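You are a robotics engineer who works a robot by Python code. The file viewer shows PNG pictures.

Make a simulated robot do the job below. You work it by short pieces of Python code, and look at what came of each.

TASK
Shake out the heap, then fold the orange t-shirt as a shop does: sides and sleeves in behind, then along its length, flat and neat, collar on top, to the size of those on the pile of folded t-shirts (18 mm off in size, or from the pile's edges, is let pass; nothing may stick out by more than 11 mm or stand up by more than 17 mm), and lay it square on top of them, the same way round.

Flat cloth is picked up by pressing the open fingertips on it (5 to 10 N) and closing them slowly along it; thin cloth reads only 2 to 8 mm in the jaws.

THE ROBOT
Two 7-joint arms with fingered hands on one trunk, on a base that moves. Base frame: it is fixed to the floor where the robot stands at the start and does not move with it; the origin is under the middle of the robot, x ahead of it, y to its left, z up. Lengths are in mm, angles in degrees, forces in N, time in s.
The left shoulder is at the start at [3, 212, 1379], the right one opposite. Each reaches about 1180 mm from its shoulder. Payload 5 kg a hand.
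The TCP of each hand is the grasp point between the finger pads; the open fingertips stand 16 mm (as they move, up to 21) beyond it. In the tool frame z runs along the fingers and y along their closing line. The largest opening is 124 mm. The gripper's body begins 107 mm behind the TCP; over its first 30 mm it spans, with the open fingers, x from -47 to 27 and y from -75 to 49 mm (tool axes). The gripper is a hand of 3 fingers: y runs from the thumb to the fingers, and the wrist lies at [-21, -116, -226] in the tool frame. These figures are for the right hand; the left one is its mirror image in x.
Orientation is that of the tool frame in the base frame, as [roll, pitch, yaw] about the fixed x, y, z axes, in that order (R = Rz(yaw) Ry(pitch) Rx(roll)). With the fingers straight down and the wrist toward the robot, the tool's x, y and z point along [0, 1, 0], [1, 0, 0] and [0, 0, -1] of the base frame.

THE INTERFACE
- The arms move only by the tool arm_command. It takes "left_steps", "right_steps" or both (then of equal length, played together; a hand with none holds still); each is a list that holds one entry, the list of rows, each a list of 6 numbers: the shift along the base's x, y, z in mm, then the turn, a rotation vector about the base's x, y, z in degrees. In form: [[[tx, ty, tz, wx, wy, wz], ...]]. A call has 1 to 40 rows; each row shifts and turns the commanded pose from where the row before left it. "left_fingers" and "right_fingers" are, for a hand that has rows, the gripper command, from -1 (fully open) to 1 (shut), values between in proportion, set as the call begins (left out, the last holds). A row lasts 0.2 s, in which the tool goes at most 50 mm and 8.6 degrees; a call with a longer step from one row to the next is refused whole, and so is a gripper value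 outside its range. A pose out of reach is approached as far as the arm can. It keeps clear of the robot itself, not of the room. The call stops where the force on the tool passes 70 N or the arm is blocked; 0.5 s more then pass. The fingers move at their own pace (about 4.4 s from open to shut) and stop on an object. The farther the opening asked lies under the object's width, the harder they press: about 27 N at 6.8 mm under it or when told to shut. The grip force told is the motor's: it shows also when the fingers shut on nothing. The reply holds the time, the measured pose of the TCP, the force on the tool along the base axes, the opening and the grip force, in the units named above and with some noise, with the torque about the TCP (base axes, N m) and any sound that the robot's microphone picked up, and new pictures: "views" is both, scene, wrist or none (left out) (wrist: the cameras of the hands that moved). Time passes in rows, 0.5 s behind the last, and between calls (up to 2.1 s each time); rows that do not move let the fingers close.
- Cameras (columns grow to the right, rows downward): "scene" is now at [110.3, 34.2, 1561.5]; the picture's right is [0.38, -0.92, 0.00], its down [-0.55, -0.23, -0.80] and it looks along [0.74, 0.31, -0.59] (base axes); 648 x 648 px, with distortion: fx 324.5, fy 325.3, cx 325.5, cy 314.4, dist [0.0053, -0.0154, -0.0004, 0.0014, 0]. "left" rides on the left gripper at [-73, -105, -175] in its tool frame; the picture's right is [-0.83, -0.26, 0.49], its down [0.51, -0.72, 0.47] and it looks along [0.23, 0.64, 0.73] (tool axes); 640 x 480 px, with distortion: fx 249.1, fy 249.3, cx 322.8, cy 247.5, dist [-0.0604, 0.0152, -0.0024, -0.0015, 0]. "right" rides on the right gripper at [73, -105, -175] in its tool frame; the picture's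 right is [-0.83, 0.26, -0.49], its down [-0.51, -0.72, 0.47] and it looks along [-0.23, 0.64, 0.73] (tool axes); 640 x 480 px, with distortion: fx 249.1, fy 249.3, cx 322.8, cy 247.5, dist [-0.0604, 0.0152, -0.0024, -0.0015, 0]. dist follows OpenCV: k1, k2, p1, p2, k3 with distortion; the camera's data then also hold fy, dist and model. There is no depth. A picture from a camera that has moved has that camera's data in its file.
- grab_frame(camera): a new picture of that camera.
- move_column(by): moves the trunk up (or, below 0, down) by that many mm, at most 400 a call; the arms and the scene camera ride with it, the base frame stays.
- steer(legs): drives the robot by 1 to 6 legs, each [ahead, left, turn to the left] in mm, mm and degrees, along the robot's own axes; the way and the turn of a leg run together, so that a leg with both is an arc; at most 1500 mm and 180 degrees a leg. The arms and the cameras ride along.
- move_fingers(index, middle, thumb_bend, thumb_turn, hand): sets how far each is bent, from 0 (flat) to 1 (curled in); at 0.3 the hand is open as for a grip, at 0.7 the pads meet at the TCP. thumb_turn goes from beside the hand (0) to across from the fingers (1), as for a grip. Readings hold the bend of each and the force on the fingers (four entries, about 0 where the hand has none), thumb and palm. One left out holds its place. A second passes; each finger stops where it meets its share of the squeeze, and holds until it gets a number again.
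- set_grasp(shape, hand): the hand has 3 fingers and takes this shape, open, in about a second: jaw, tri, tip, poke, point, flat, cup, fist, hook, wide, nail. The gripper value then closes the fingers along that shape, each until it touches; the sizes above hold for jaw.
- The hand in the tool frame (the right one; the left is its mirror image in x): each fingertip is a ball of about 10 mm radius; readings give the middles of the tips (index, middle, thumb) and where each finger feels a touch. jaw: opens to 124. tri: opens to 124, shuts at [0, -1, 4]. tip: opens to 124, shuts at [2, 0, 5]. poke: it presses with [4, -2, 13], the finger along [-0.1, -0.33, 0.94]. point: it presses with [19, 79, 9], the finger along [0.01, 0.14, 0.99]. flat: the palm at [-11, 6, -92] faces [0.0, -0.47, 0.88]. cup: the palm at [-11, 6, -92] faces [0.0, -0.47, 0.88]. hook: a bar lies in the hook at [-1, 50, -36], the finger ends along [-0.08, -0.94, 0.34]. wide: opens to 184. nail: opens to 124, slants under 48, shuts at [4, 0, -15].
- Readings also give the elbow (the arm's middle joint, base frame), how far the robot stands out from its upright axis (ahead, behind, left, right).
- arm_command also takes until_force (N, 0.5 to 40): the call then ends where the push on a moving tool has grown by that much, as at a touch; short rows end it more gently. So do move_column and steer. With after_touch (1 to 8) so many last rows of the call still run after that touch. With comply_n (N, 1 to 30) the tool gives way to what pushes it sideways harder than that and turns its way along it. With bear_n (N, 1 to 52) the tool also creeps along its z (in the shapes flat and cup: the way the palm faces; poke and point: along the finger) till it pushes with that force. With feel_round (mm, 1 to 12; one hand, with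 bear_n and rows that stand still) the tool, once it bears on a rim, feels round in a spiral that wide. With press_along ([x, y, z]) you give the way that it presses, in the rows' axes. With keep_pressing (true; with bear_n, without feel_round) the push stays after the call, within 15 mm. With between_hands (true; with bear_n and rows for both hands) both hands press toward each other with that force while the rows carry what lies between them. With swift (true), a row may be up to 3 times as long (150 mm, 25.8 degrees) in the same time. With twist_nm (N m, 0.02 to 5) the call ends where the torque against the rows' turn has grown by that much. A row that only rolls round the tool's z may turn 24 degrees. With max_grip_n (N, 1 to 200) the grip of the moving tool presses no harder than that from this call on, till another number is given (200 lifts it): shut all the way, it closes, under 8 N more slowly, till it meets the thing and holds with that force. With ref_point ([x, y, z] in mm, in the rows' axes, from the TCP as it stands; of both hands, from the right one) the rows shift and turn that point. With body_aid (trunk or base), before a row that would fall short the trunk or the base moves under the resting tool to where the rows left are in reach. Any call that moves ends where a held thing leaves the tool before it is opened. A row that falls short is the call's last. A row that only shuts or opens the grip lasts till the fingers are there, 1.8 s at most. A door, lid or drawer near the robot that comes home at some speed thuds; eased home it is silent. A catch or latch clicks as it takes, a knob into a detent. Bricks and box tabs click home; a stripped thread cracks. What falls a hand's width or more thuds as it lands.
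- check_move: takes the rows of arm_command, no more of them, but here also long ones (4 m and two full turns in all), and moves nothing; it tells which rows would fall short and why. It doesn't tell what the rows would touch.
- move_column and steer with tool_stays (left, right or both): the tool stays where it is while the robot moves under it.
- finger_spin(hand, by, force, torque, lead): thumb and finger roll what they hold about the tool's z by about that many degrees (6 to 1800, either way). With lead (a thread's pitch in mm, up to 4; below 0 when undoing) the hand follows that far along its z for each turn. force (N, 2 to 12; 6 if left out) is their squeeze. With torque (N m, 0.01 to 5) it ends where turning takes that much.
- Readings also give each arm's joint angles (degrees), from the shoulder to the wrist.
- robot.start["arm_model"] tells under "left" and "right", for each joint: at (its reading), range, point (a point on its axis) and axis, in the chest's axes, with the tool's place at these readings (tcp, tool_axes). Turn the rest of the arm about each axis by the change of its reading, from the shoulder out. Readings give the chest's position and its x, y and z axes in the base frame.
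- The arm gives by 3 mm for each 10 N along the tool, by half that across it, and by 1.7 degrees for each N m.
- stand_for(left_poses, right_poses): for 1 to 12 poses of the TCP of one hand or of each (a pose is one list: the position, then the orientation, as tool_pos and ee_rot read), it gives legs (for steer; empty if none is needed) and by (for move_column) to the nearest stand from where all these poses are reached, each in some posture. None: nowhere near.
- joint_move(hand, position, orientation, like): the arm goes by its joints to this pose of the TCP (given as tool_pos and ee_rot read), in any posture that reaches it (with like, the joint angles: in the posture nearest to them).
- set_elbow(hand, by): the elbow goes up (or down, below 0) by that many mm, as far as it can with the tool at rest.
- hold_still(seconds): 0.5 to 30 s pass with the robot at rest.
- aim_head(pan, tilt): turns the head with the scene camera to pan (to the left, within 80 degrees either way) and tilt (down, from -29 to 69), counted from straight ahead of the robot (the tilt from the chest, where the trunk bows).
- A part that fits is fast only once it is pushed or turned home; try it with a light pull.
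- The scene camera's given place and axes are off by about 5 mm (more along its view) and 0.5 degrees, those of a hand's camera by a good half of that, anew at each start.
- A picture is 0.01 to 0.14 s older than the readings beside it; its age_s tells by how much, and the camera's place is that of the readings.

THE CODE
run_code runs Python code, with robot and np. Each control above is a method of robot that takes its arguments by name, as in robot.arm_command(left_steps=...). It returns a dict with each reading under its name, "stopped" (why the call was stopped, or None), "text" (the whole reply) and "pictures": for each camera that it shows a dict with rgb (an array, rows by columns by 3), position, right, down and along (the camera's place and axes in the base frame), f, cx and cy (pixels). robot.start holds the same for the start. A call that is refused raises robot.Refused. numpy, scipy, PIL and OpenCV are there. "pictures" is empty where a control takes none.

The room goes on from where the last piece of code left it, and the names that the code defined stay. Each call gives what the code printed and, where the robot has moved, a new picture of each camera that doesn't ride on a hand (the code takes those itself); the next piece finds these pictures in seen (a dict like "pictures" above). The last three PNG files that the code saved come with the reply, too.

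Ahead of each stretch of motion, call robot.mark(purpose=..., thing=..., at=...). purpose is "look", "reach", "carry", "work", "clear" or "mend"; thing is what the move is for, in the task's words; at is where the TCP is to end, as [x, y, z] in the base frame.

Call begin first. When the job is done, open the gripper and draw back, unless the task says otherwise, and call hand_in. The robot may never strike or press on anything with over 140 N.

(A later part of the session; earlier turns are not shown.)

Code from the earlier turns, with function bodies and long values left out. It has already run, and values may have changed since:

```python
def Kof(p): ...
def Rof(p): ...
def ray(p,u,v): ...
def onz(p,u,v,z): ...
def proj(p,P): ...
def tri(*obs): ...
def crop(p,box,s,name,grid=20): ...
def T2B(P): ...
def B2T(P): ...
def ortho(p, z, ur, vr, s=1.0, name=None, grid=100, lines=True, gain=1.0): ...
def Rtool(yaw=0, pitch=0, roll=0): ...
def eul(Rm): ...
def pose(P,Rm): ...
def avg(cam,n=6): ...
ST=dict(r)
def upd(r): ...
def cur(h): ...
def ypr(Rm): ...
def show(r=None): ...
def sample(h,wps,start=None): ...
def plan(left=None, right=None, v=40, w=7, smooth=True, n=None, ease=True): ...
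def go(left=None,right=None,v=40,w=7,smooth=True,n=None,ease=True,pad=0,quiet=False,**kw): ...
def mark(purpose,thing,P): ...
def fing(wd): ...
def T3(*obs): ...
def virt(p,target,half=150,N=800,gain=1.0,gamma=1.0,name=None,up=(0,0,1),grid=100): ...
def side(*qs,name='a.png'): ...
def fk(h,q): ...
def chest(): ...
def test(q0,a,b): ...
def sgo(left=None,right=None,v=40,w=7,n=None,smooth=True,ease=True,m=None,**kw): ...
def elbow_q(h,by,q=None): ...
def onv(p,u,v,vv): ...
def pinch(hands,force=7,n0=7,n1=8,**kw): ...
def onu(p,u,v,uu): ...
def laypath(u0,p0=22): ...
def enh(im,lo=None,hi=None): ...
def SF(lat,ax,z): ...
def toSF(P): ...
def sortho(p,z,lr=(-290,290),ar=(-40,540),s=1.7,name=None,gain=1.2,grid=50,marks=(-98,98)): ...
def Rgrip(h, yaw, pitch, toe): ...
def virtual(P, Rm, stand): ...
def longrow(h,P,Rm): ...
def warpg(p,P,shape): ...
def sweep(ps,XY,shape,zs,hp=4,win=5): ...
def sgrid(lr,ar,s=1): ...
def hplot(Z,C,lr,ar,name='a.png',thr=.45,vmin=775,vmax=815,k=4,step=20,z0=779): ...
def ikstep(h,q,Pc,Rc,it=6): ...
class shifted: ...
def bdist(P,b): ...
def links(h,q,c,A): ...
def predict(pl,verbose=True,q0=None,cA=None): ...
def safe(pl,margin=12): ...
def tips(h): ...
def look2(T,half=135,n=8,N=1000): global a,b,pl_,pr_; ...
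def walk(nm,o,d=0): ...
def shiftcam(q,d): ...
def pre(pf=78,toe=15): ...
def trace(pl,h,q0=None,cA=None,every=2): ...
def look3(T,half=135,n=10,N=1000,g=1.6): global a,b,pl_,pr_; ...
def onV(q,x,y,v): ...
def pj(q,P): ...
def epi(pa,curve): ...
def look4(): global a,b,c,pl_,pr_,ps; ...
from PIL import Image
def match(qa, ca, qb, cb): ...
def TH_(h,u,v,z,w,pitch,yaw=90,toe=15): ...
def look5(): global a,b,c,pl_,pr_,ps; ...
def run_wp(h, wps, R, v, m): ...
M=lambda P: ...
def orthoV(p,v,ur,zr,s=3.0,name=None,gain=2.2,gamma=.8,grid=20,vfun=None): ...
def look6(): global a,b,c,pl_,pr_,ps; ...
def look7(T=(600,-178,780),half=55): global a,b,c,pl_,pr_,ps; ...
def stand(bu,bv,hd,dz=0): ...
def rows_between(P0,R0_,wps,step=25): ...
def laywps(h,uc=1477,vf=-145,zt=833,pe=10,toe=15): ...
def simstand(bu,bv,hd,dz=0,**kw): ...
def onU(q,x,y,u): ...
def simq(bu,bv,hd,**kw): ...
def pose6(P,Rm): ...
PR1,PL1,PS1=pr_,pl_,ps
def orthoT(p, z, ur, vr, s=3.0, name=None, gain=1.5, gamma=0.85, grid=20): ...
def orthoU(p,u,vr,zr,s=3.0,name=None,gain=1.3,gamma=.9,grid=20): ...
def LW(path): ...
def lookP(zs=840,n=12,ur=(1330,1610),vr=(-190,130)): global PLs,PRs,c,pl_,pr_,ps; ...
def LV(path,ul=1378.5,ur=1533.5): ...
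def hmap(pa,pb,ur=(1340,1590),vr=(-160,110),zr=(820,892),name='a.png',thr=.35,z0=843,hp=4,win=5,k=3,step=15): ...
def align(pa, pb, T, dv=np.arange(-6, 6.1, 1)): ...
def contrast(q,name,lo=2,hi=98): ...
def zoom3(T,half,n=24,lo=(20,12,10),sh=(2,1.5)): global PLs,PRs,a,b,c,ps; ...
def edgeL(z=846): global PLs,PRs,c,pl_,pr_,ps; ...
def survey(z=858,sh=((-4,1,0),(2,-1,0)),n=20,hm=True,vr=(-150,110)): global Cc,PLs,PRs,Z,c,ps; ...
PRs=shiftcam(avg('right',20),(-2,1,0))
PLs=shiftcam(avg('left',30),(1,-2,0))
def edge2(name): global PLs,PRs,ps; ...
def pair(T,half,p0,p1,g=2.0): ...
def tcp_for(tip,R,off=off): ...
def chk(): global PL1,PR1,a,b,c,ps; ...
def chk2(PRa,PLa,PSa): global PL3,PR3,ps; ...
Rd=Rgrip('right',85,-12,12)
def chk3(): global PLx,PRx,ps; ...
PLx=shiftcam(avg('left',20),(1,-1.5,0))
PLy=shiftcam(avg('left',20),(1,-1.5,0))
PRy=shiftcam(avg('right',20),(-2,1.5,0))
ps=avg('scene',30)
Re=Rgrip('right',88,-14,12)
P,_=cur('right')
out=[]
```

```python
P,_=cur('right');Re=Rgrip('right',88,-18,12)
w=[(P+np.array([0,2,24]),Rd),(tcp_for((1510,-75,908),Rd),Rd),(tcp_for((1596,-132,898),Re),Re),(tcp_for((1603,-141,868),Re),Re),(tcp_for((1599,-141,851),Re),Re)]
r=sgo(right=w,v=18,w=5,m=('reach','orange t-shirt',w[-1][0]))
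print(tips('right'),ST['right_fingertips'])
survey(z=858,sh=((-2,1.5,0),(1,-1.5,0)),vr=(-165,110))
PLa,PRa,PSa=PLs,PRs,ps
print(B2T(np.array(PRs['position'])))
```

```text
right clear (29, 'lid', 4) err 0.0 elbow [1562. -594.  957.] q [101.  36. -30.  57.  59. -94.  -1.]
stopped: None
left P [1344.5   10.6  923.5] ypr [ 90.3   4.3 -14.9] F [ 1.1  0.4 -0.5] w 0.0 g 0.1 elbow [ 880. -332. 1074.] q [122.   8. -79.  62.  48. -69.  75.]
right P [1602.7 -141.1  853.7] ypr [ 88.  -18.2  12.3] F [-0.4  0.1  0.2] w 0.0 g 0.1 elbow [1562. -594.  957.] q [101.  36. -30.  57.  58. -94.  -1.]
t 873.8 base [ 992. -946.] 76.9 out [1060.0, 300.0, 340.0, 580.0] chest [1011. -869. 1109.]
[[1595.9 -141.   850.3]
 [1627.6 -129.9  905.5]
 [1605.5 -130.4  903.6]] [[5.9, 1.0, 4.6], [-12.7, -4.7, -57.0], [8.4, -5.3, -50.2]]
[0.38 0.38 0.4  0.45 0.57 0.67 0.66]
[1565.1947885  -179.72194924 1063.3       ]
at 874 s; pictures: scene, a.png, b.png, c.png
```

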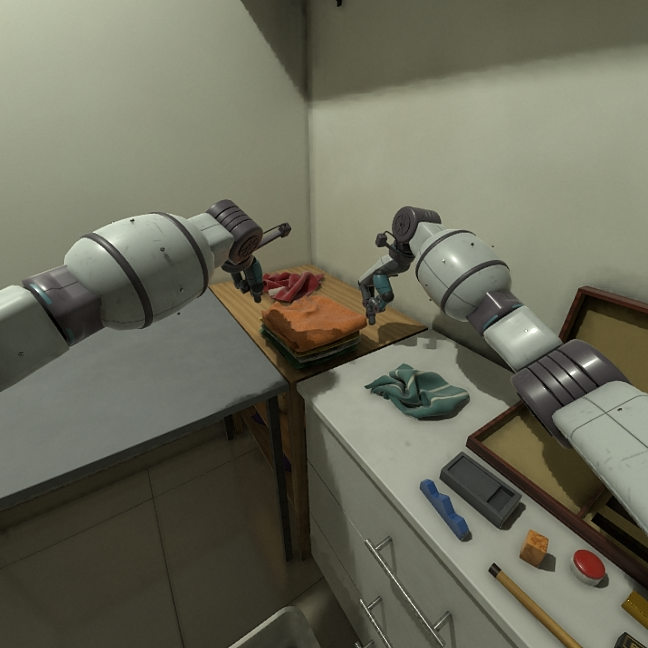

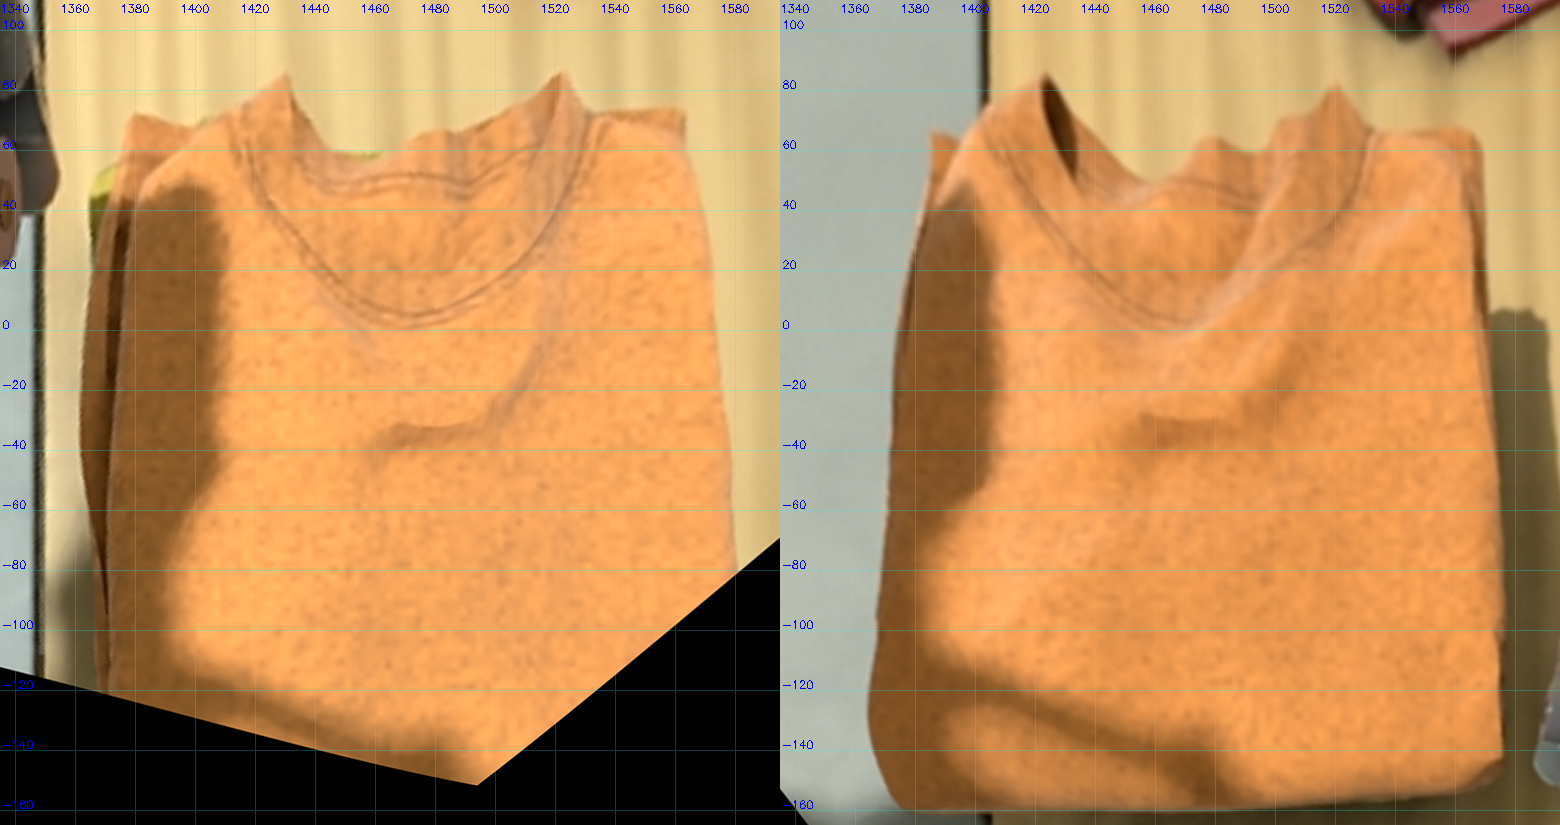

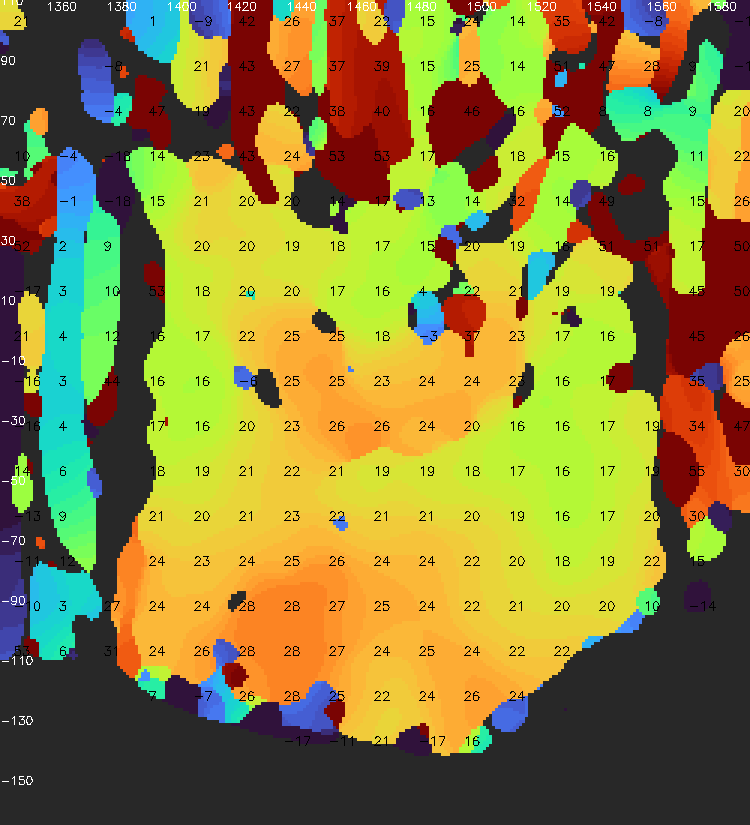

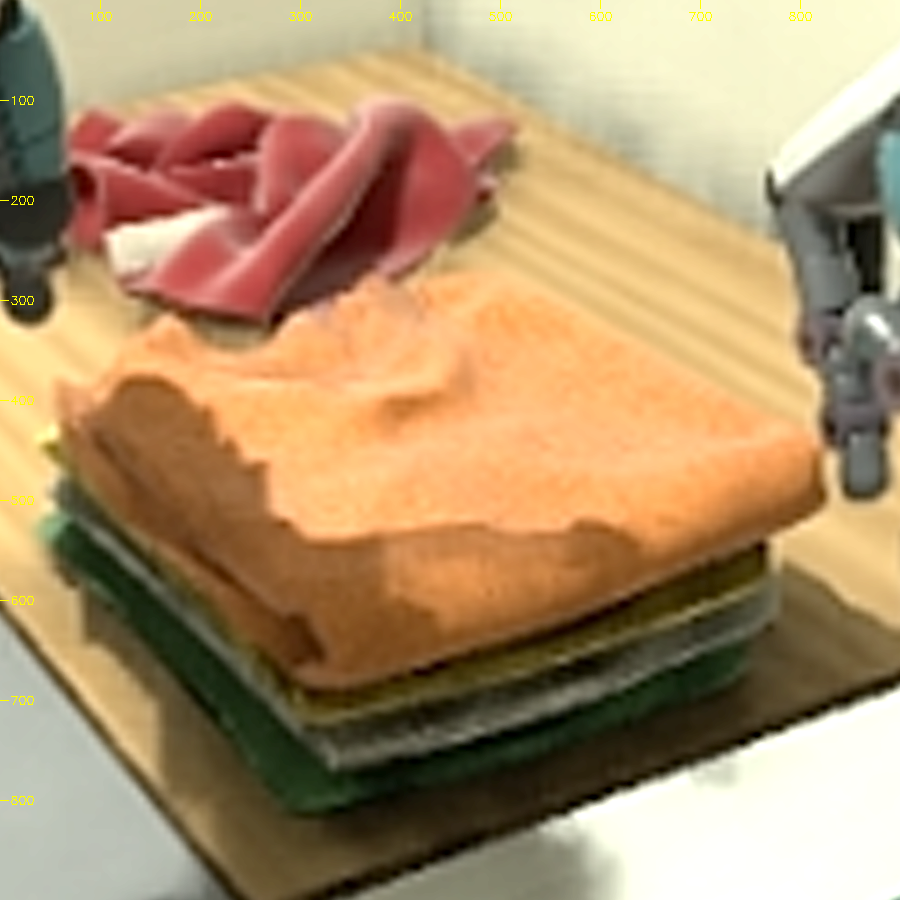

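```python
P,_=cur('right')
r=sgo(right=[(P+np.array([-13,0,0]),Re)],v=2.2,ease=False,pad=1,until_force=4,m=('work','orange t-shirt',P+np.array([-13,0,0])))
print(tips('right'))
PSh=PSa
chk3()
```

```text
right clear (31, 'lid', 4) err 0.0 elbow [1561. -595.  951.] q [100.  35. -30.  59.  58. -94.   1.]
stopped: None
left P [1344.5   10.6  923.6] ypr [ 90.3   4.3 -14.9] F [ 1.   0.5 -0.6] w 0.0 g 0.1 elbow [ 880. -332. 1074.] q [122.   8. -79.  62.  48. -69.  75.]
right P [1589.9 -141.1  854.4] ypr [ 88.  -18.2  12.2] F [-0.4  0.   0.2] w 0.0 g 0.0 elbow [1560. -594.  952.] q [100.  35. -30.  59.  58. -94.   1.]
t 875.3 base [ 992. -946.] 76.8 out [1060.0, 300.0, 340.0, 580.0] chest [1011. -869. 1109.]
[[1583.2 -140.9  851. ]
 [1614.8 -129.9  906.2]
 [1592.7 -130.4  904.4]]
at 875 s; pictures: scene, a.png, b.png, c.png
```

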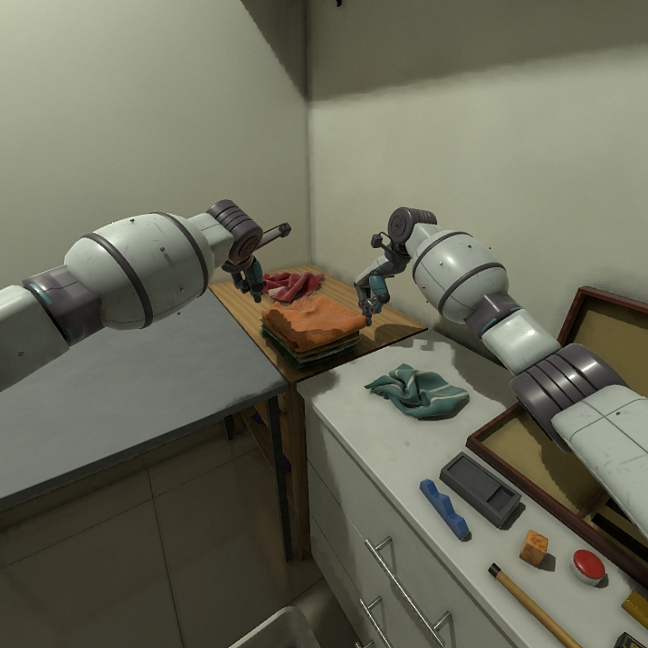

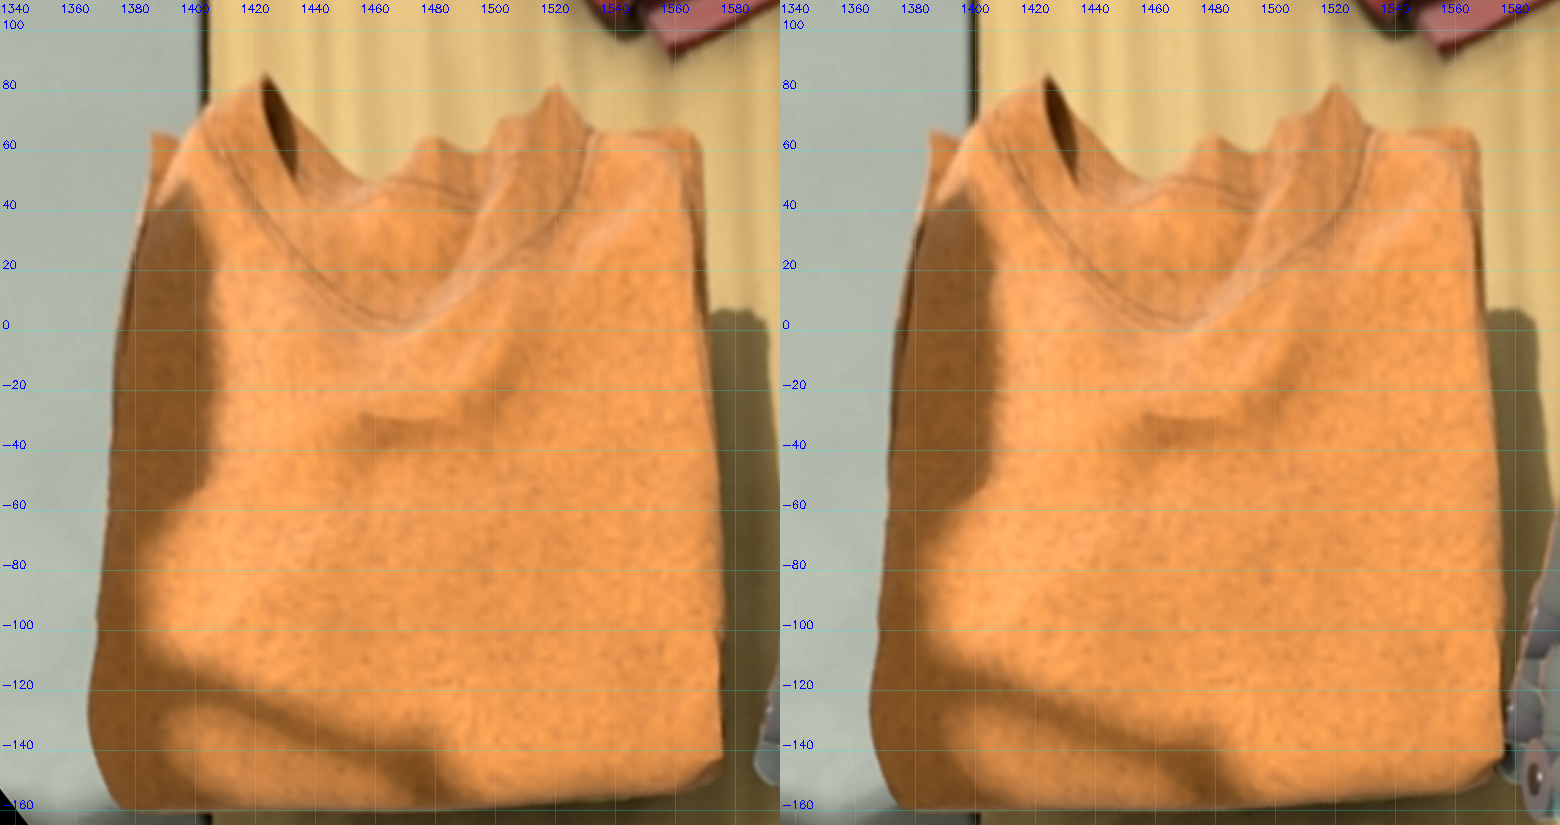

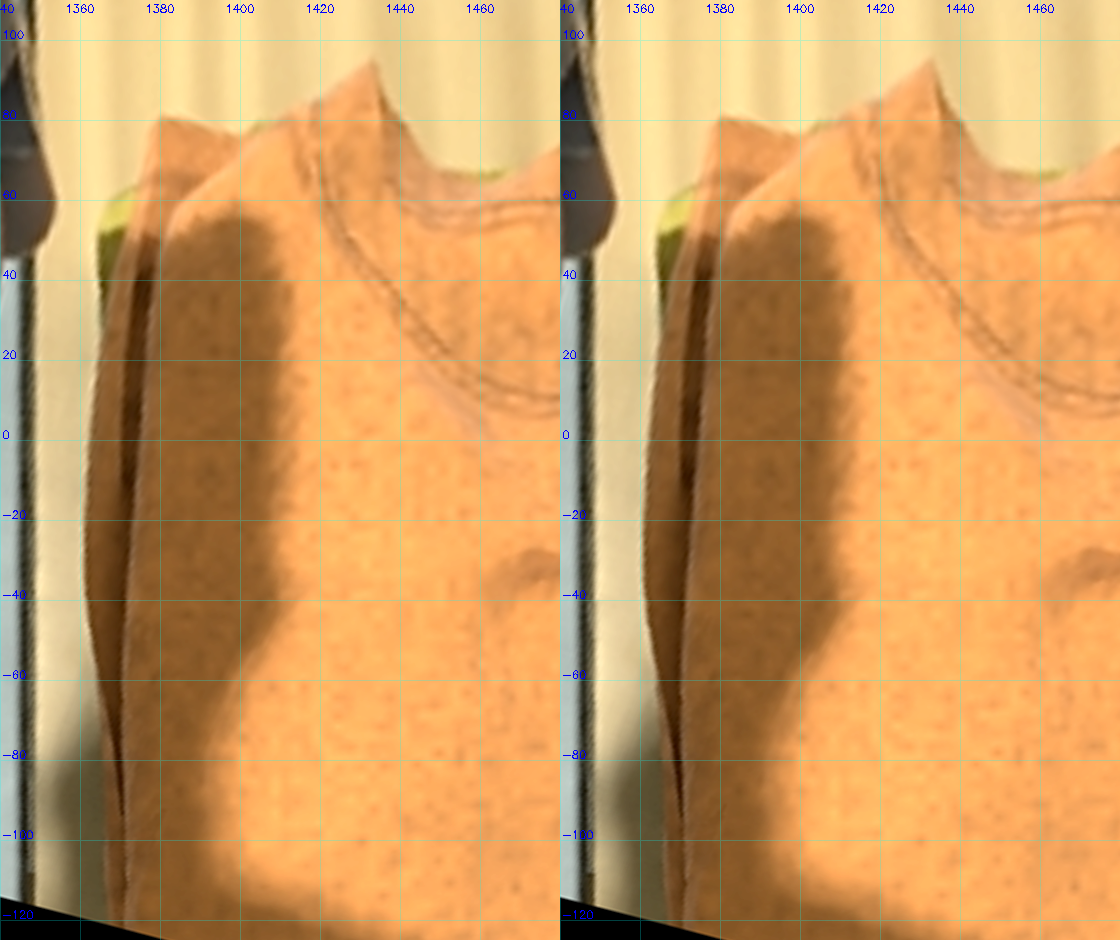

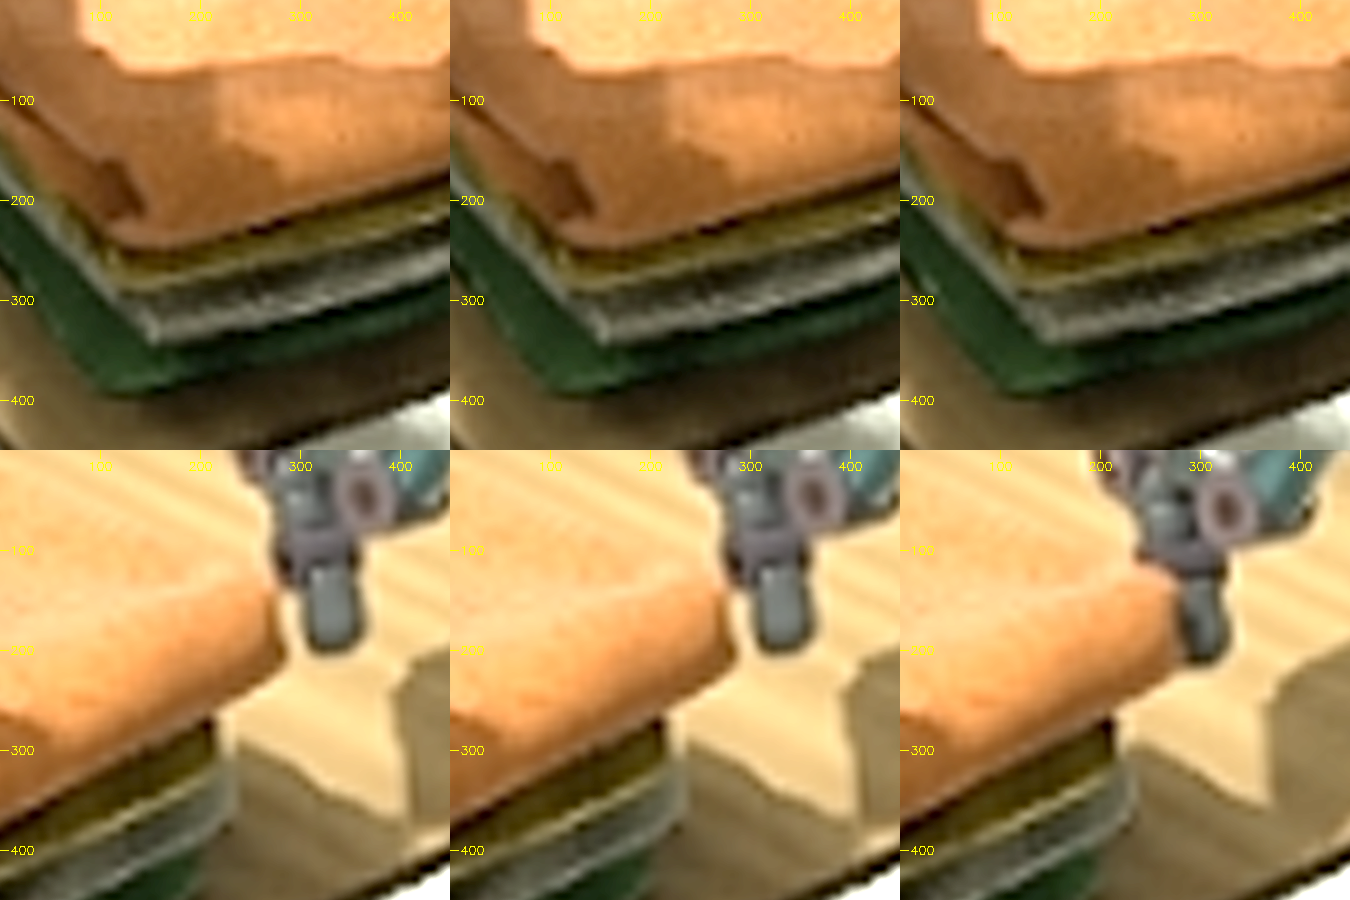

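```python
P,_=cur('right')
r=sgo(right=[(P+np.array([-6.5,0.5,0.5]),Re)],v=1.7,ease=False,pad=1,until_force=4,m=('work','orange t-shirt',P+np.array([-6.5,0,0])))
print(tips('right'))
PSa=ps
chk3()
```

```text
right clear (37, 'lid', 4) err 0.0 elbow [1560. -595.  949.] q [100.  35. -30.  60.  58. -94.   2.]
stopped: None
left P [1344.5   10.6  923.6] ypr [ 90.3   4.3 -14.9] F [ 0.9  0.3 -0.6] w 0.0 g 0.1 elbow [ 880. -332. 1074.] q [122.   8. -79.  62.  48. -69.  75.]
right P [1583.4 -140.9  855. ] ypr [ 87.9 -17.7  12. ] F [-0.  -0.1  0.4] w 0.0 g 0.0 elbow [1560. -596.  948.] q [ 99.  35. -30.  60.  58. -94.   2.]
t 876.5 base [ 992. -946.] 76.8 out [1060.0, 300.0, 340.0, 570.0] chest [1011. -869. 1109.]
[[1576.7 -140.7  851.6]
 [1608.1 -130.1  907. ]
 [1586.  -130.5  905. ]]
at 877 s; pictures: scene, a.png, b.png, c.png
```

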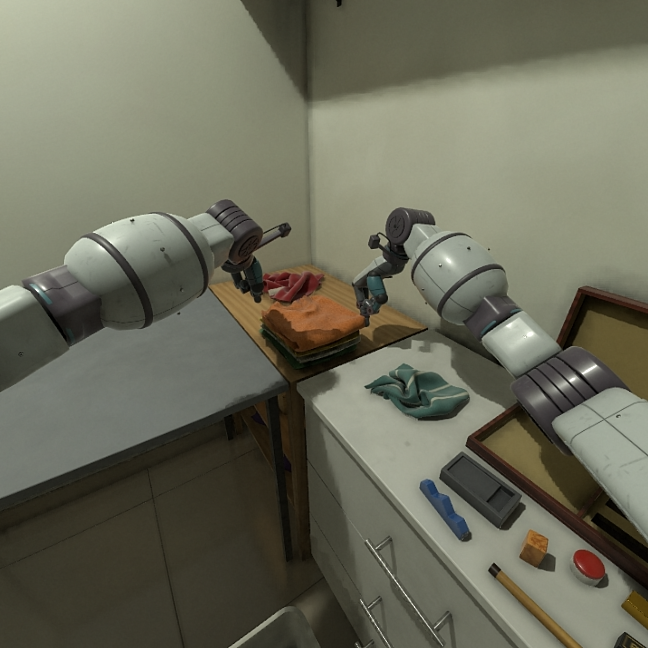

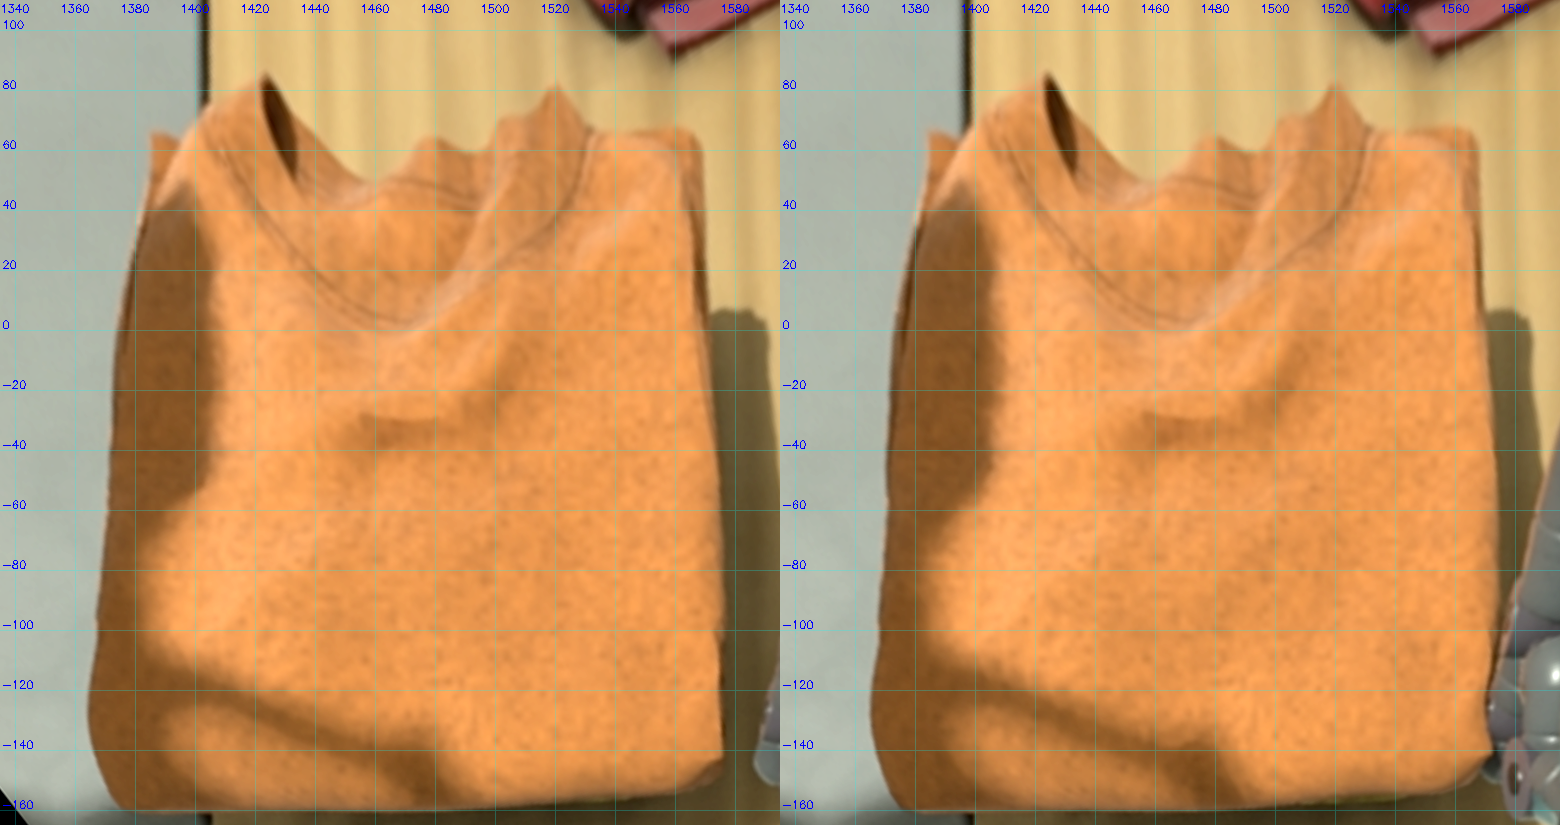

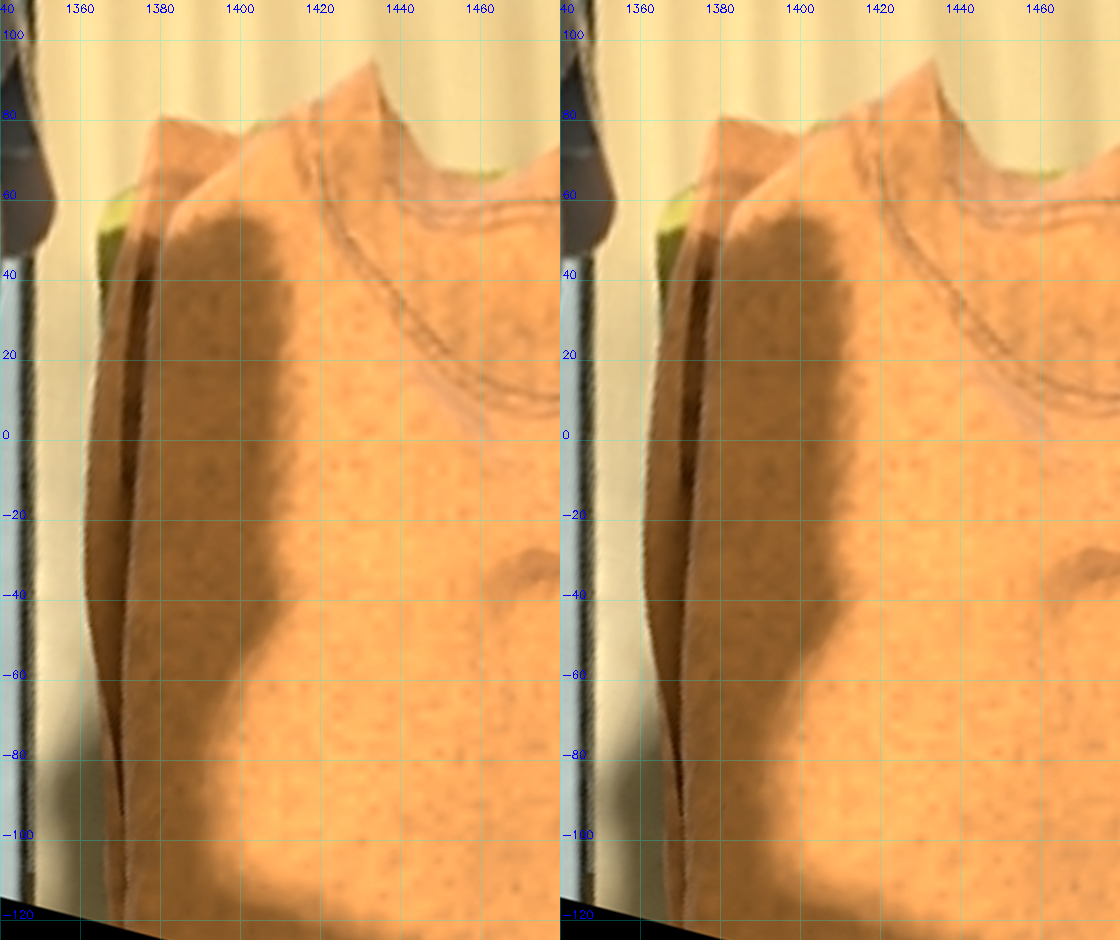

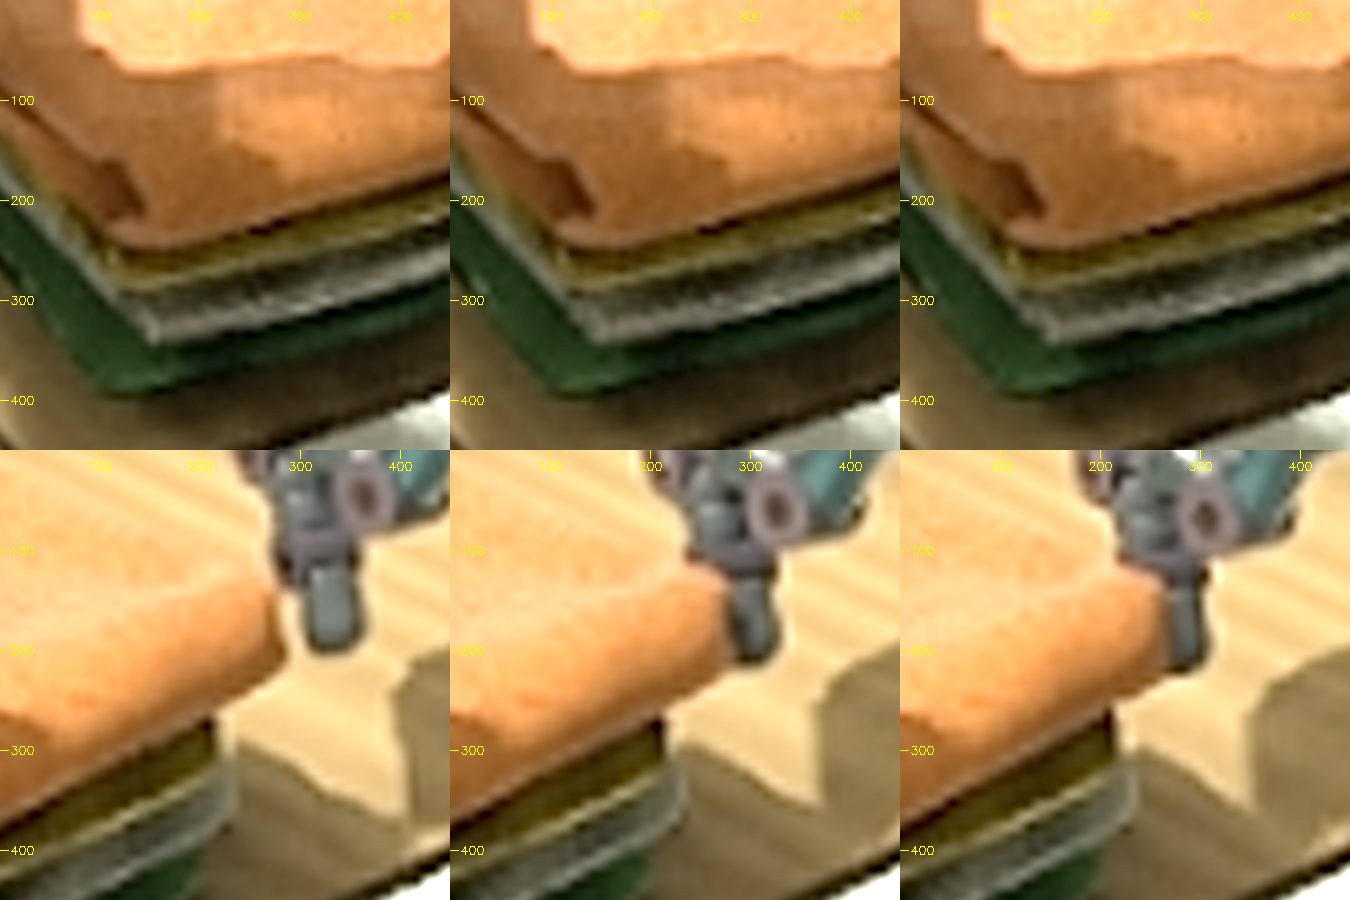

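```python
P,_=cur('right')
r=sgo(right=[(P+np.array([-4.5,0.5,-1]),Re)],v=1.5,ease=False,pad=1,until_force=4,m=('work','orange t-shirt',P+np.array([-4.5,0,0])))
print(tips('right'))
PSa=ps
chk3()
```

```text
right clear (40, 'lid', 4) err 0.0 elbow [1559. -594.  947.] q [ 99.  35. -30.  61.  58. -94.   2.]
stopped: None
left P [1344.5   10.6  923.6] ypr [ 90.3   4.3 -14.9] F [ 1.   0.4 -0.6] w 0.0 g 0.0 elbow [ 880. -332. 1074.] q [122.   8. -79.  62.  48. -69.  75.]
right P [1579.  -140.4  853.8] ypr [ 88.4 -17.8  12. ] F [-0.5 -0.   0.4] w 0.0 g 0.0 elbow [1559. -595.  947.] q [ 99.  35. -30.  61.  58. -94.   2.]
t 877.7 base [ 992. -946.] 76.9 out [1060.0, 300.0, 340.0, 570.0] chest [1011. -869. 1109.]
[[1572.3 -140.3  850.4]
 [1603.6 -129.3  905.8]
 [1581.5 -129.9  903.8]]
at 878 s; pictures: scene, a.png, b.png, c.png
```

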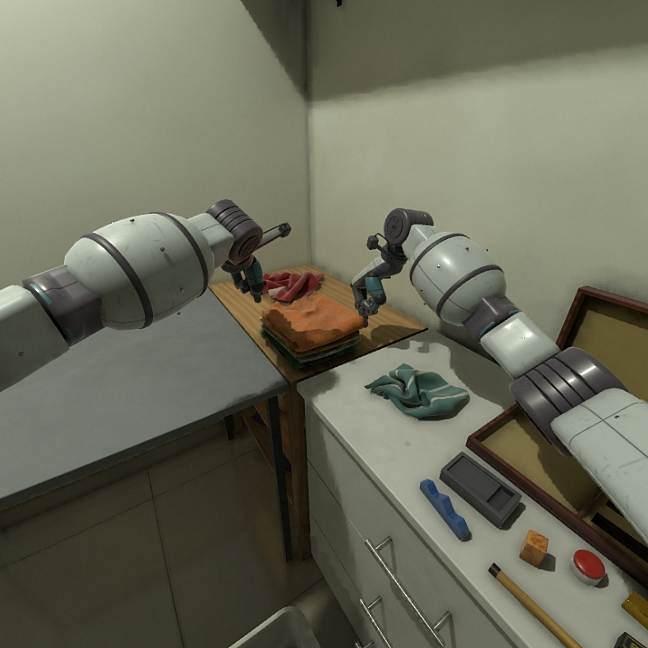

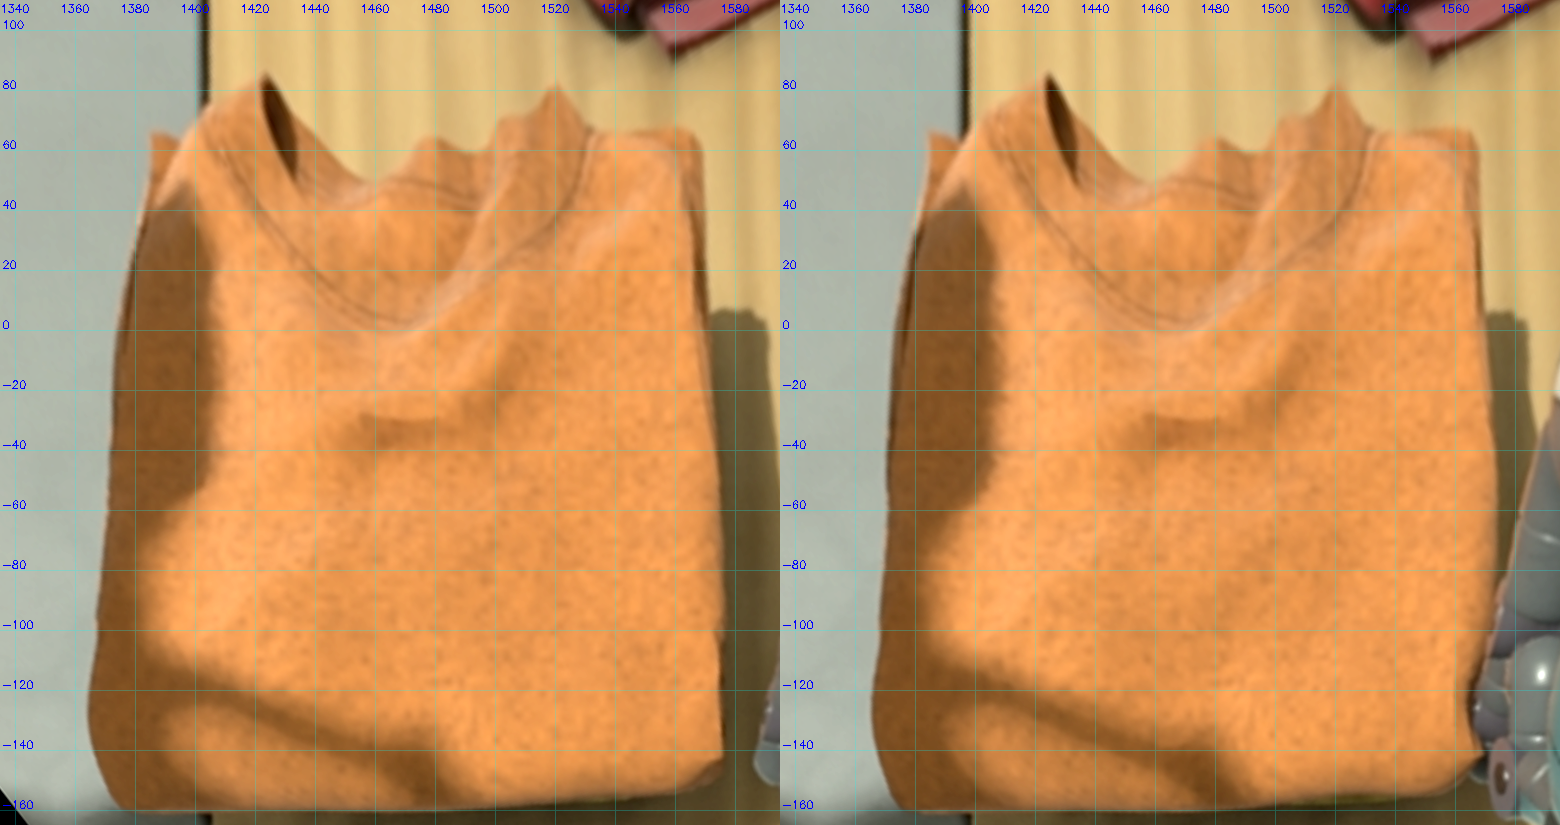

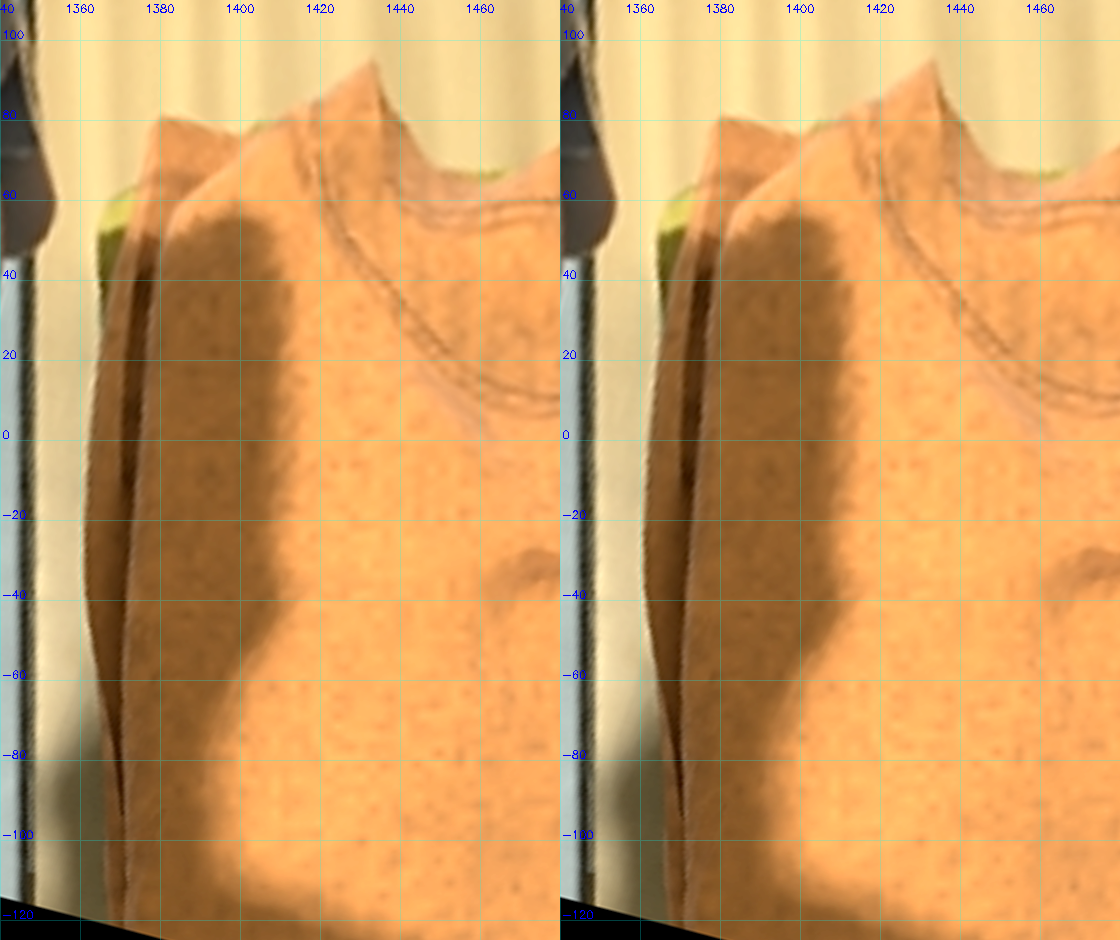

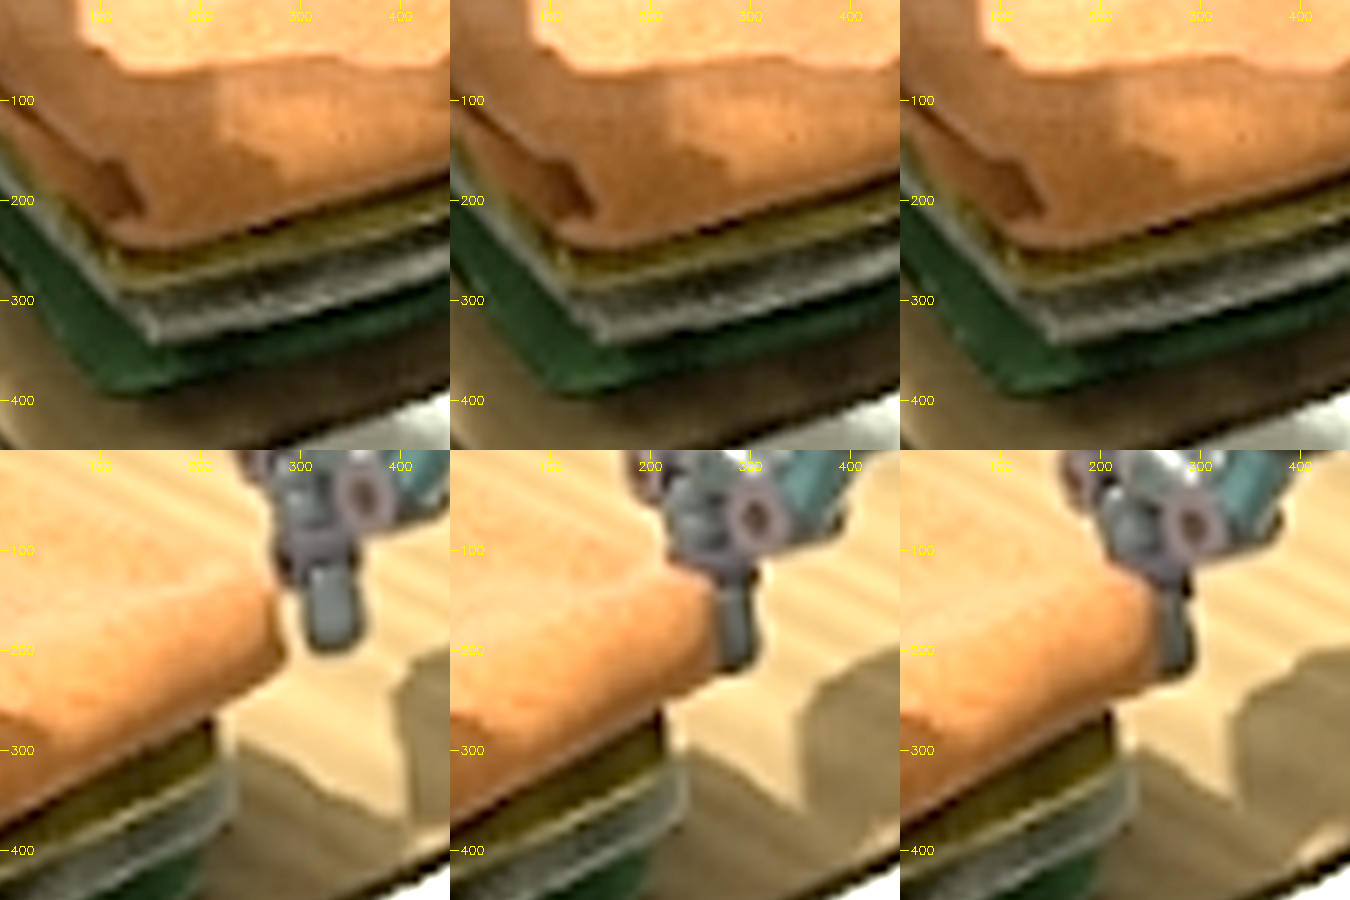

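```python
P,_=cur('right')
w=[(P+np.array([10,0,0]),Re),(P+np.array([24,-2,4]),Re),(P+np.array([28,-4,45]),Re)]
r=sgo(right=w,v=7,m=('clear','orange t-shirt',w[-1][0]))
PR0=PRa
survey(z=858,sh=((-2,1.5,0),(1,-1.5,0)),vr=(-165,110))
Image.fromarray(np.hstack([orthoT(p,856,(1335,1595),(-165,110),s=3,gain=1.6) for p in (PR0,PRs)])).save('a.png')
Image.fromarray(np.vstack([np.hstack([virt(p,T,half=60,N=450,gain=2,gamma=.8)['im'] for p in (PS1,PSh,ps)]) for T in ((1390,-150,845),(1550,-140,850))])).save('c.png')
print(B2T(np.array(PRs['position'])))
```

```text
right clear (27, 'lid', 4) err 0.0 elbow [1565. -588.  977.] q [104.  36. -30.  57.  59. -97.  -0.]
stopped: None
left P [1344.6   10.4  923.7] ypr [ 90.3   4.3 -14.9] F [ 0.8  0.5 -0.6] w 0.0 g 0.1 elbow [ 880. -332. 1074.] q [122.   8. -79.  62.  48. -69.  75.]
right P [1606.7 -144.7  898.7] ypr [ 87.8 -18.5  11.9] F [-0.4  0.   0.3] w 0.0 g 0.1 elbow [1564. -586.  978.] q [104.  36. -30.  57.  58. -97.  -0.]
t 880.3 base [ 992. -946.] 76.8 out [1060.0, 300.0, 340.0, 580.0] chest [1011. -869. 1109.]
[0.37 0.4  0.44 0.56 0.68 0.7  0.6 ]
[1567.66230135 -182.25401961 1108.3       ]
at 880 s; pictures: scene, b.png, a.png, c.png
```

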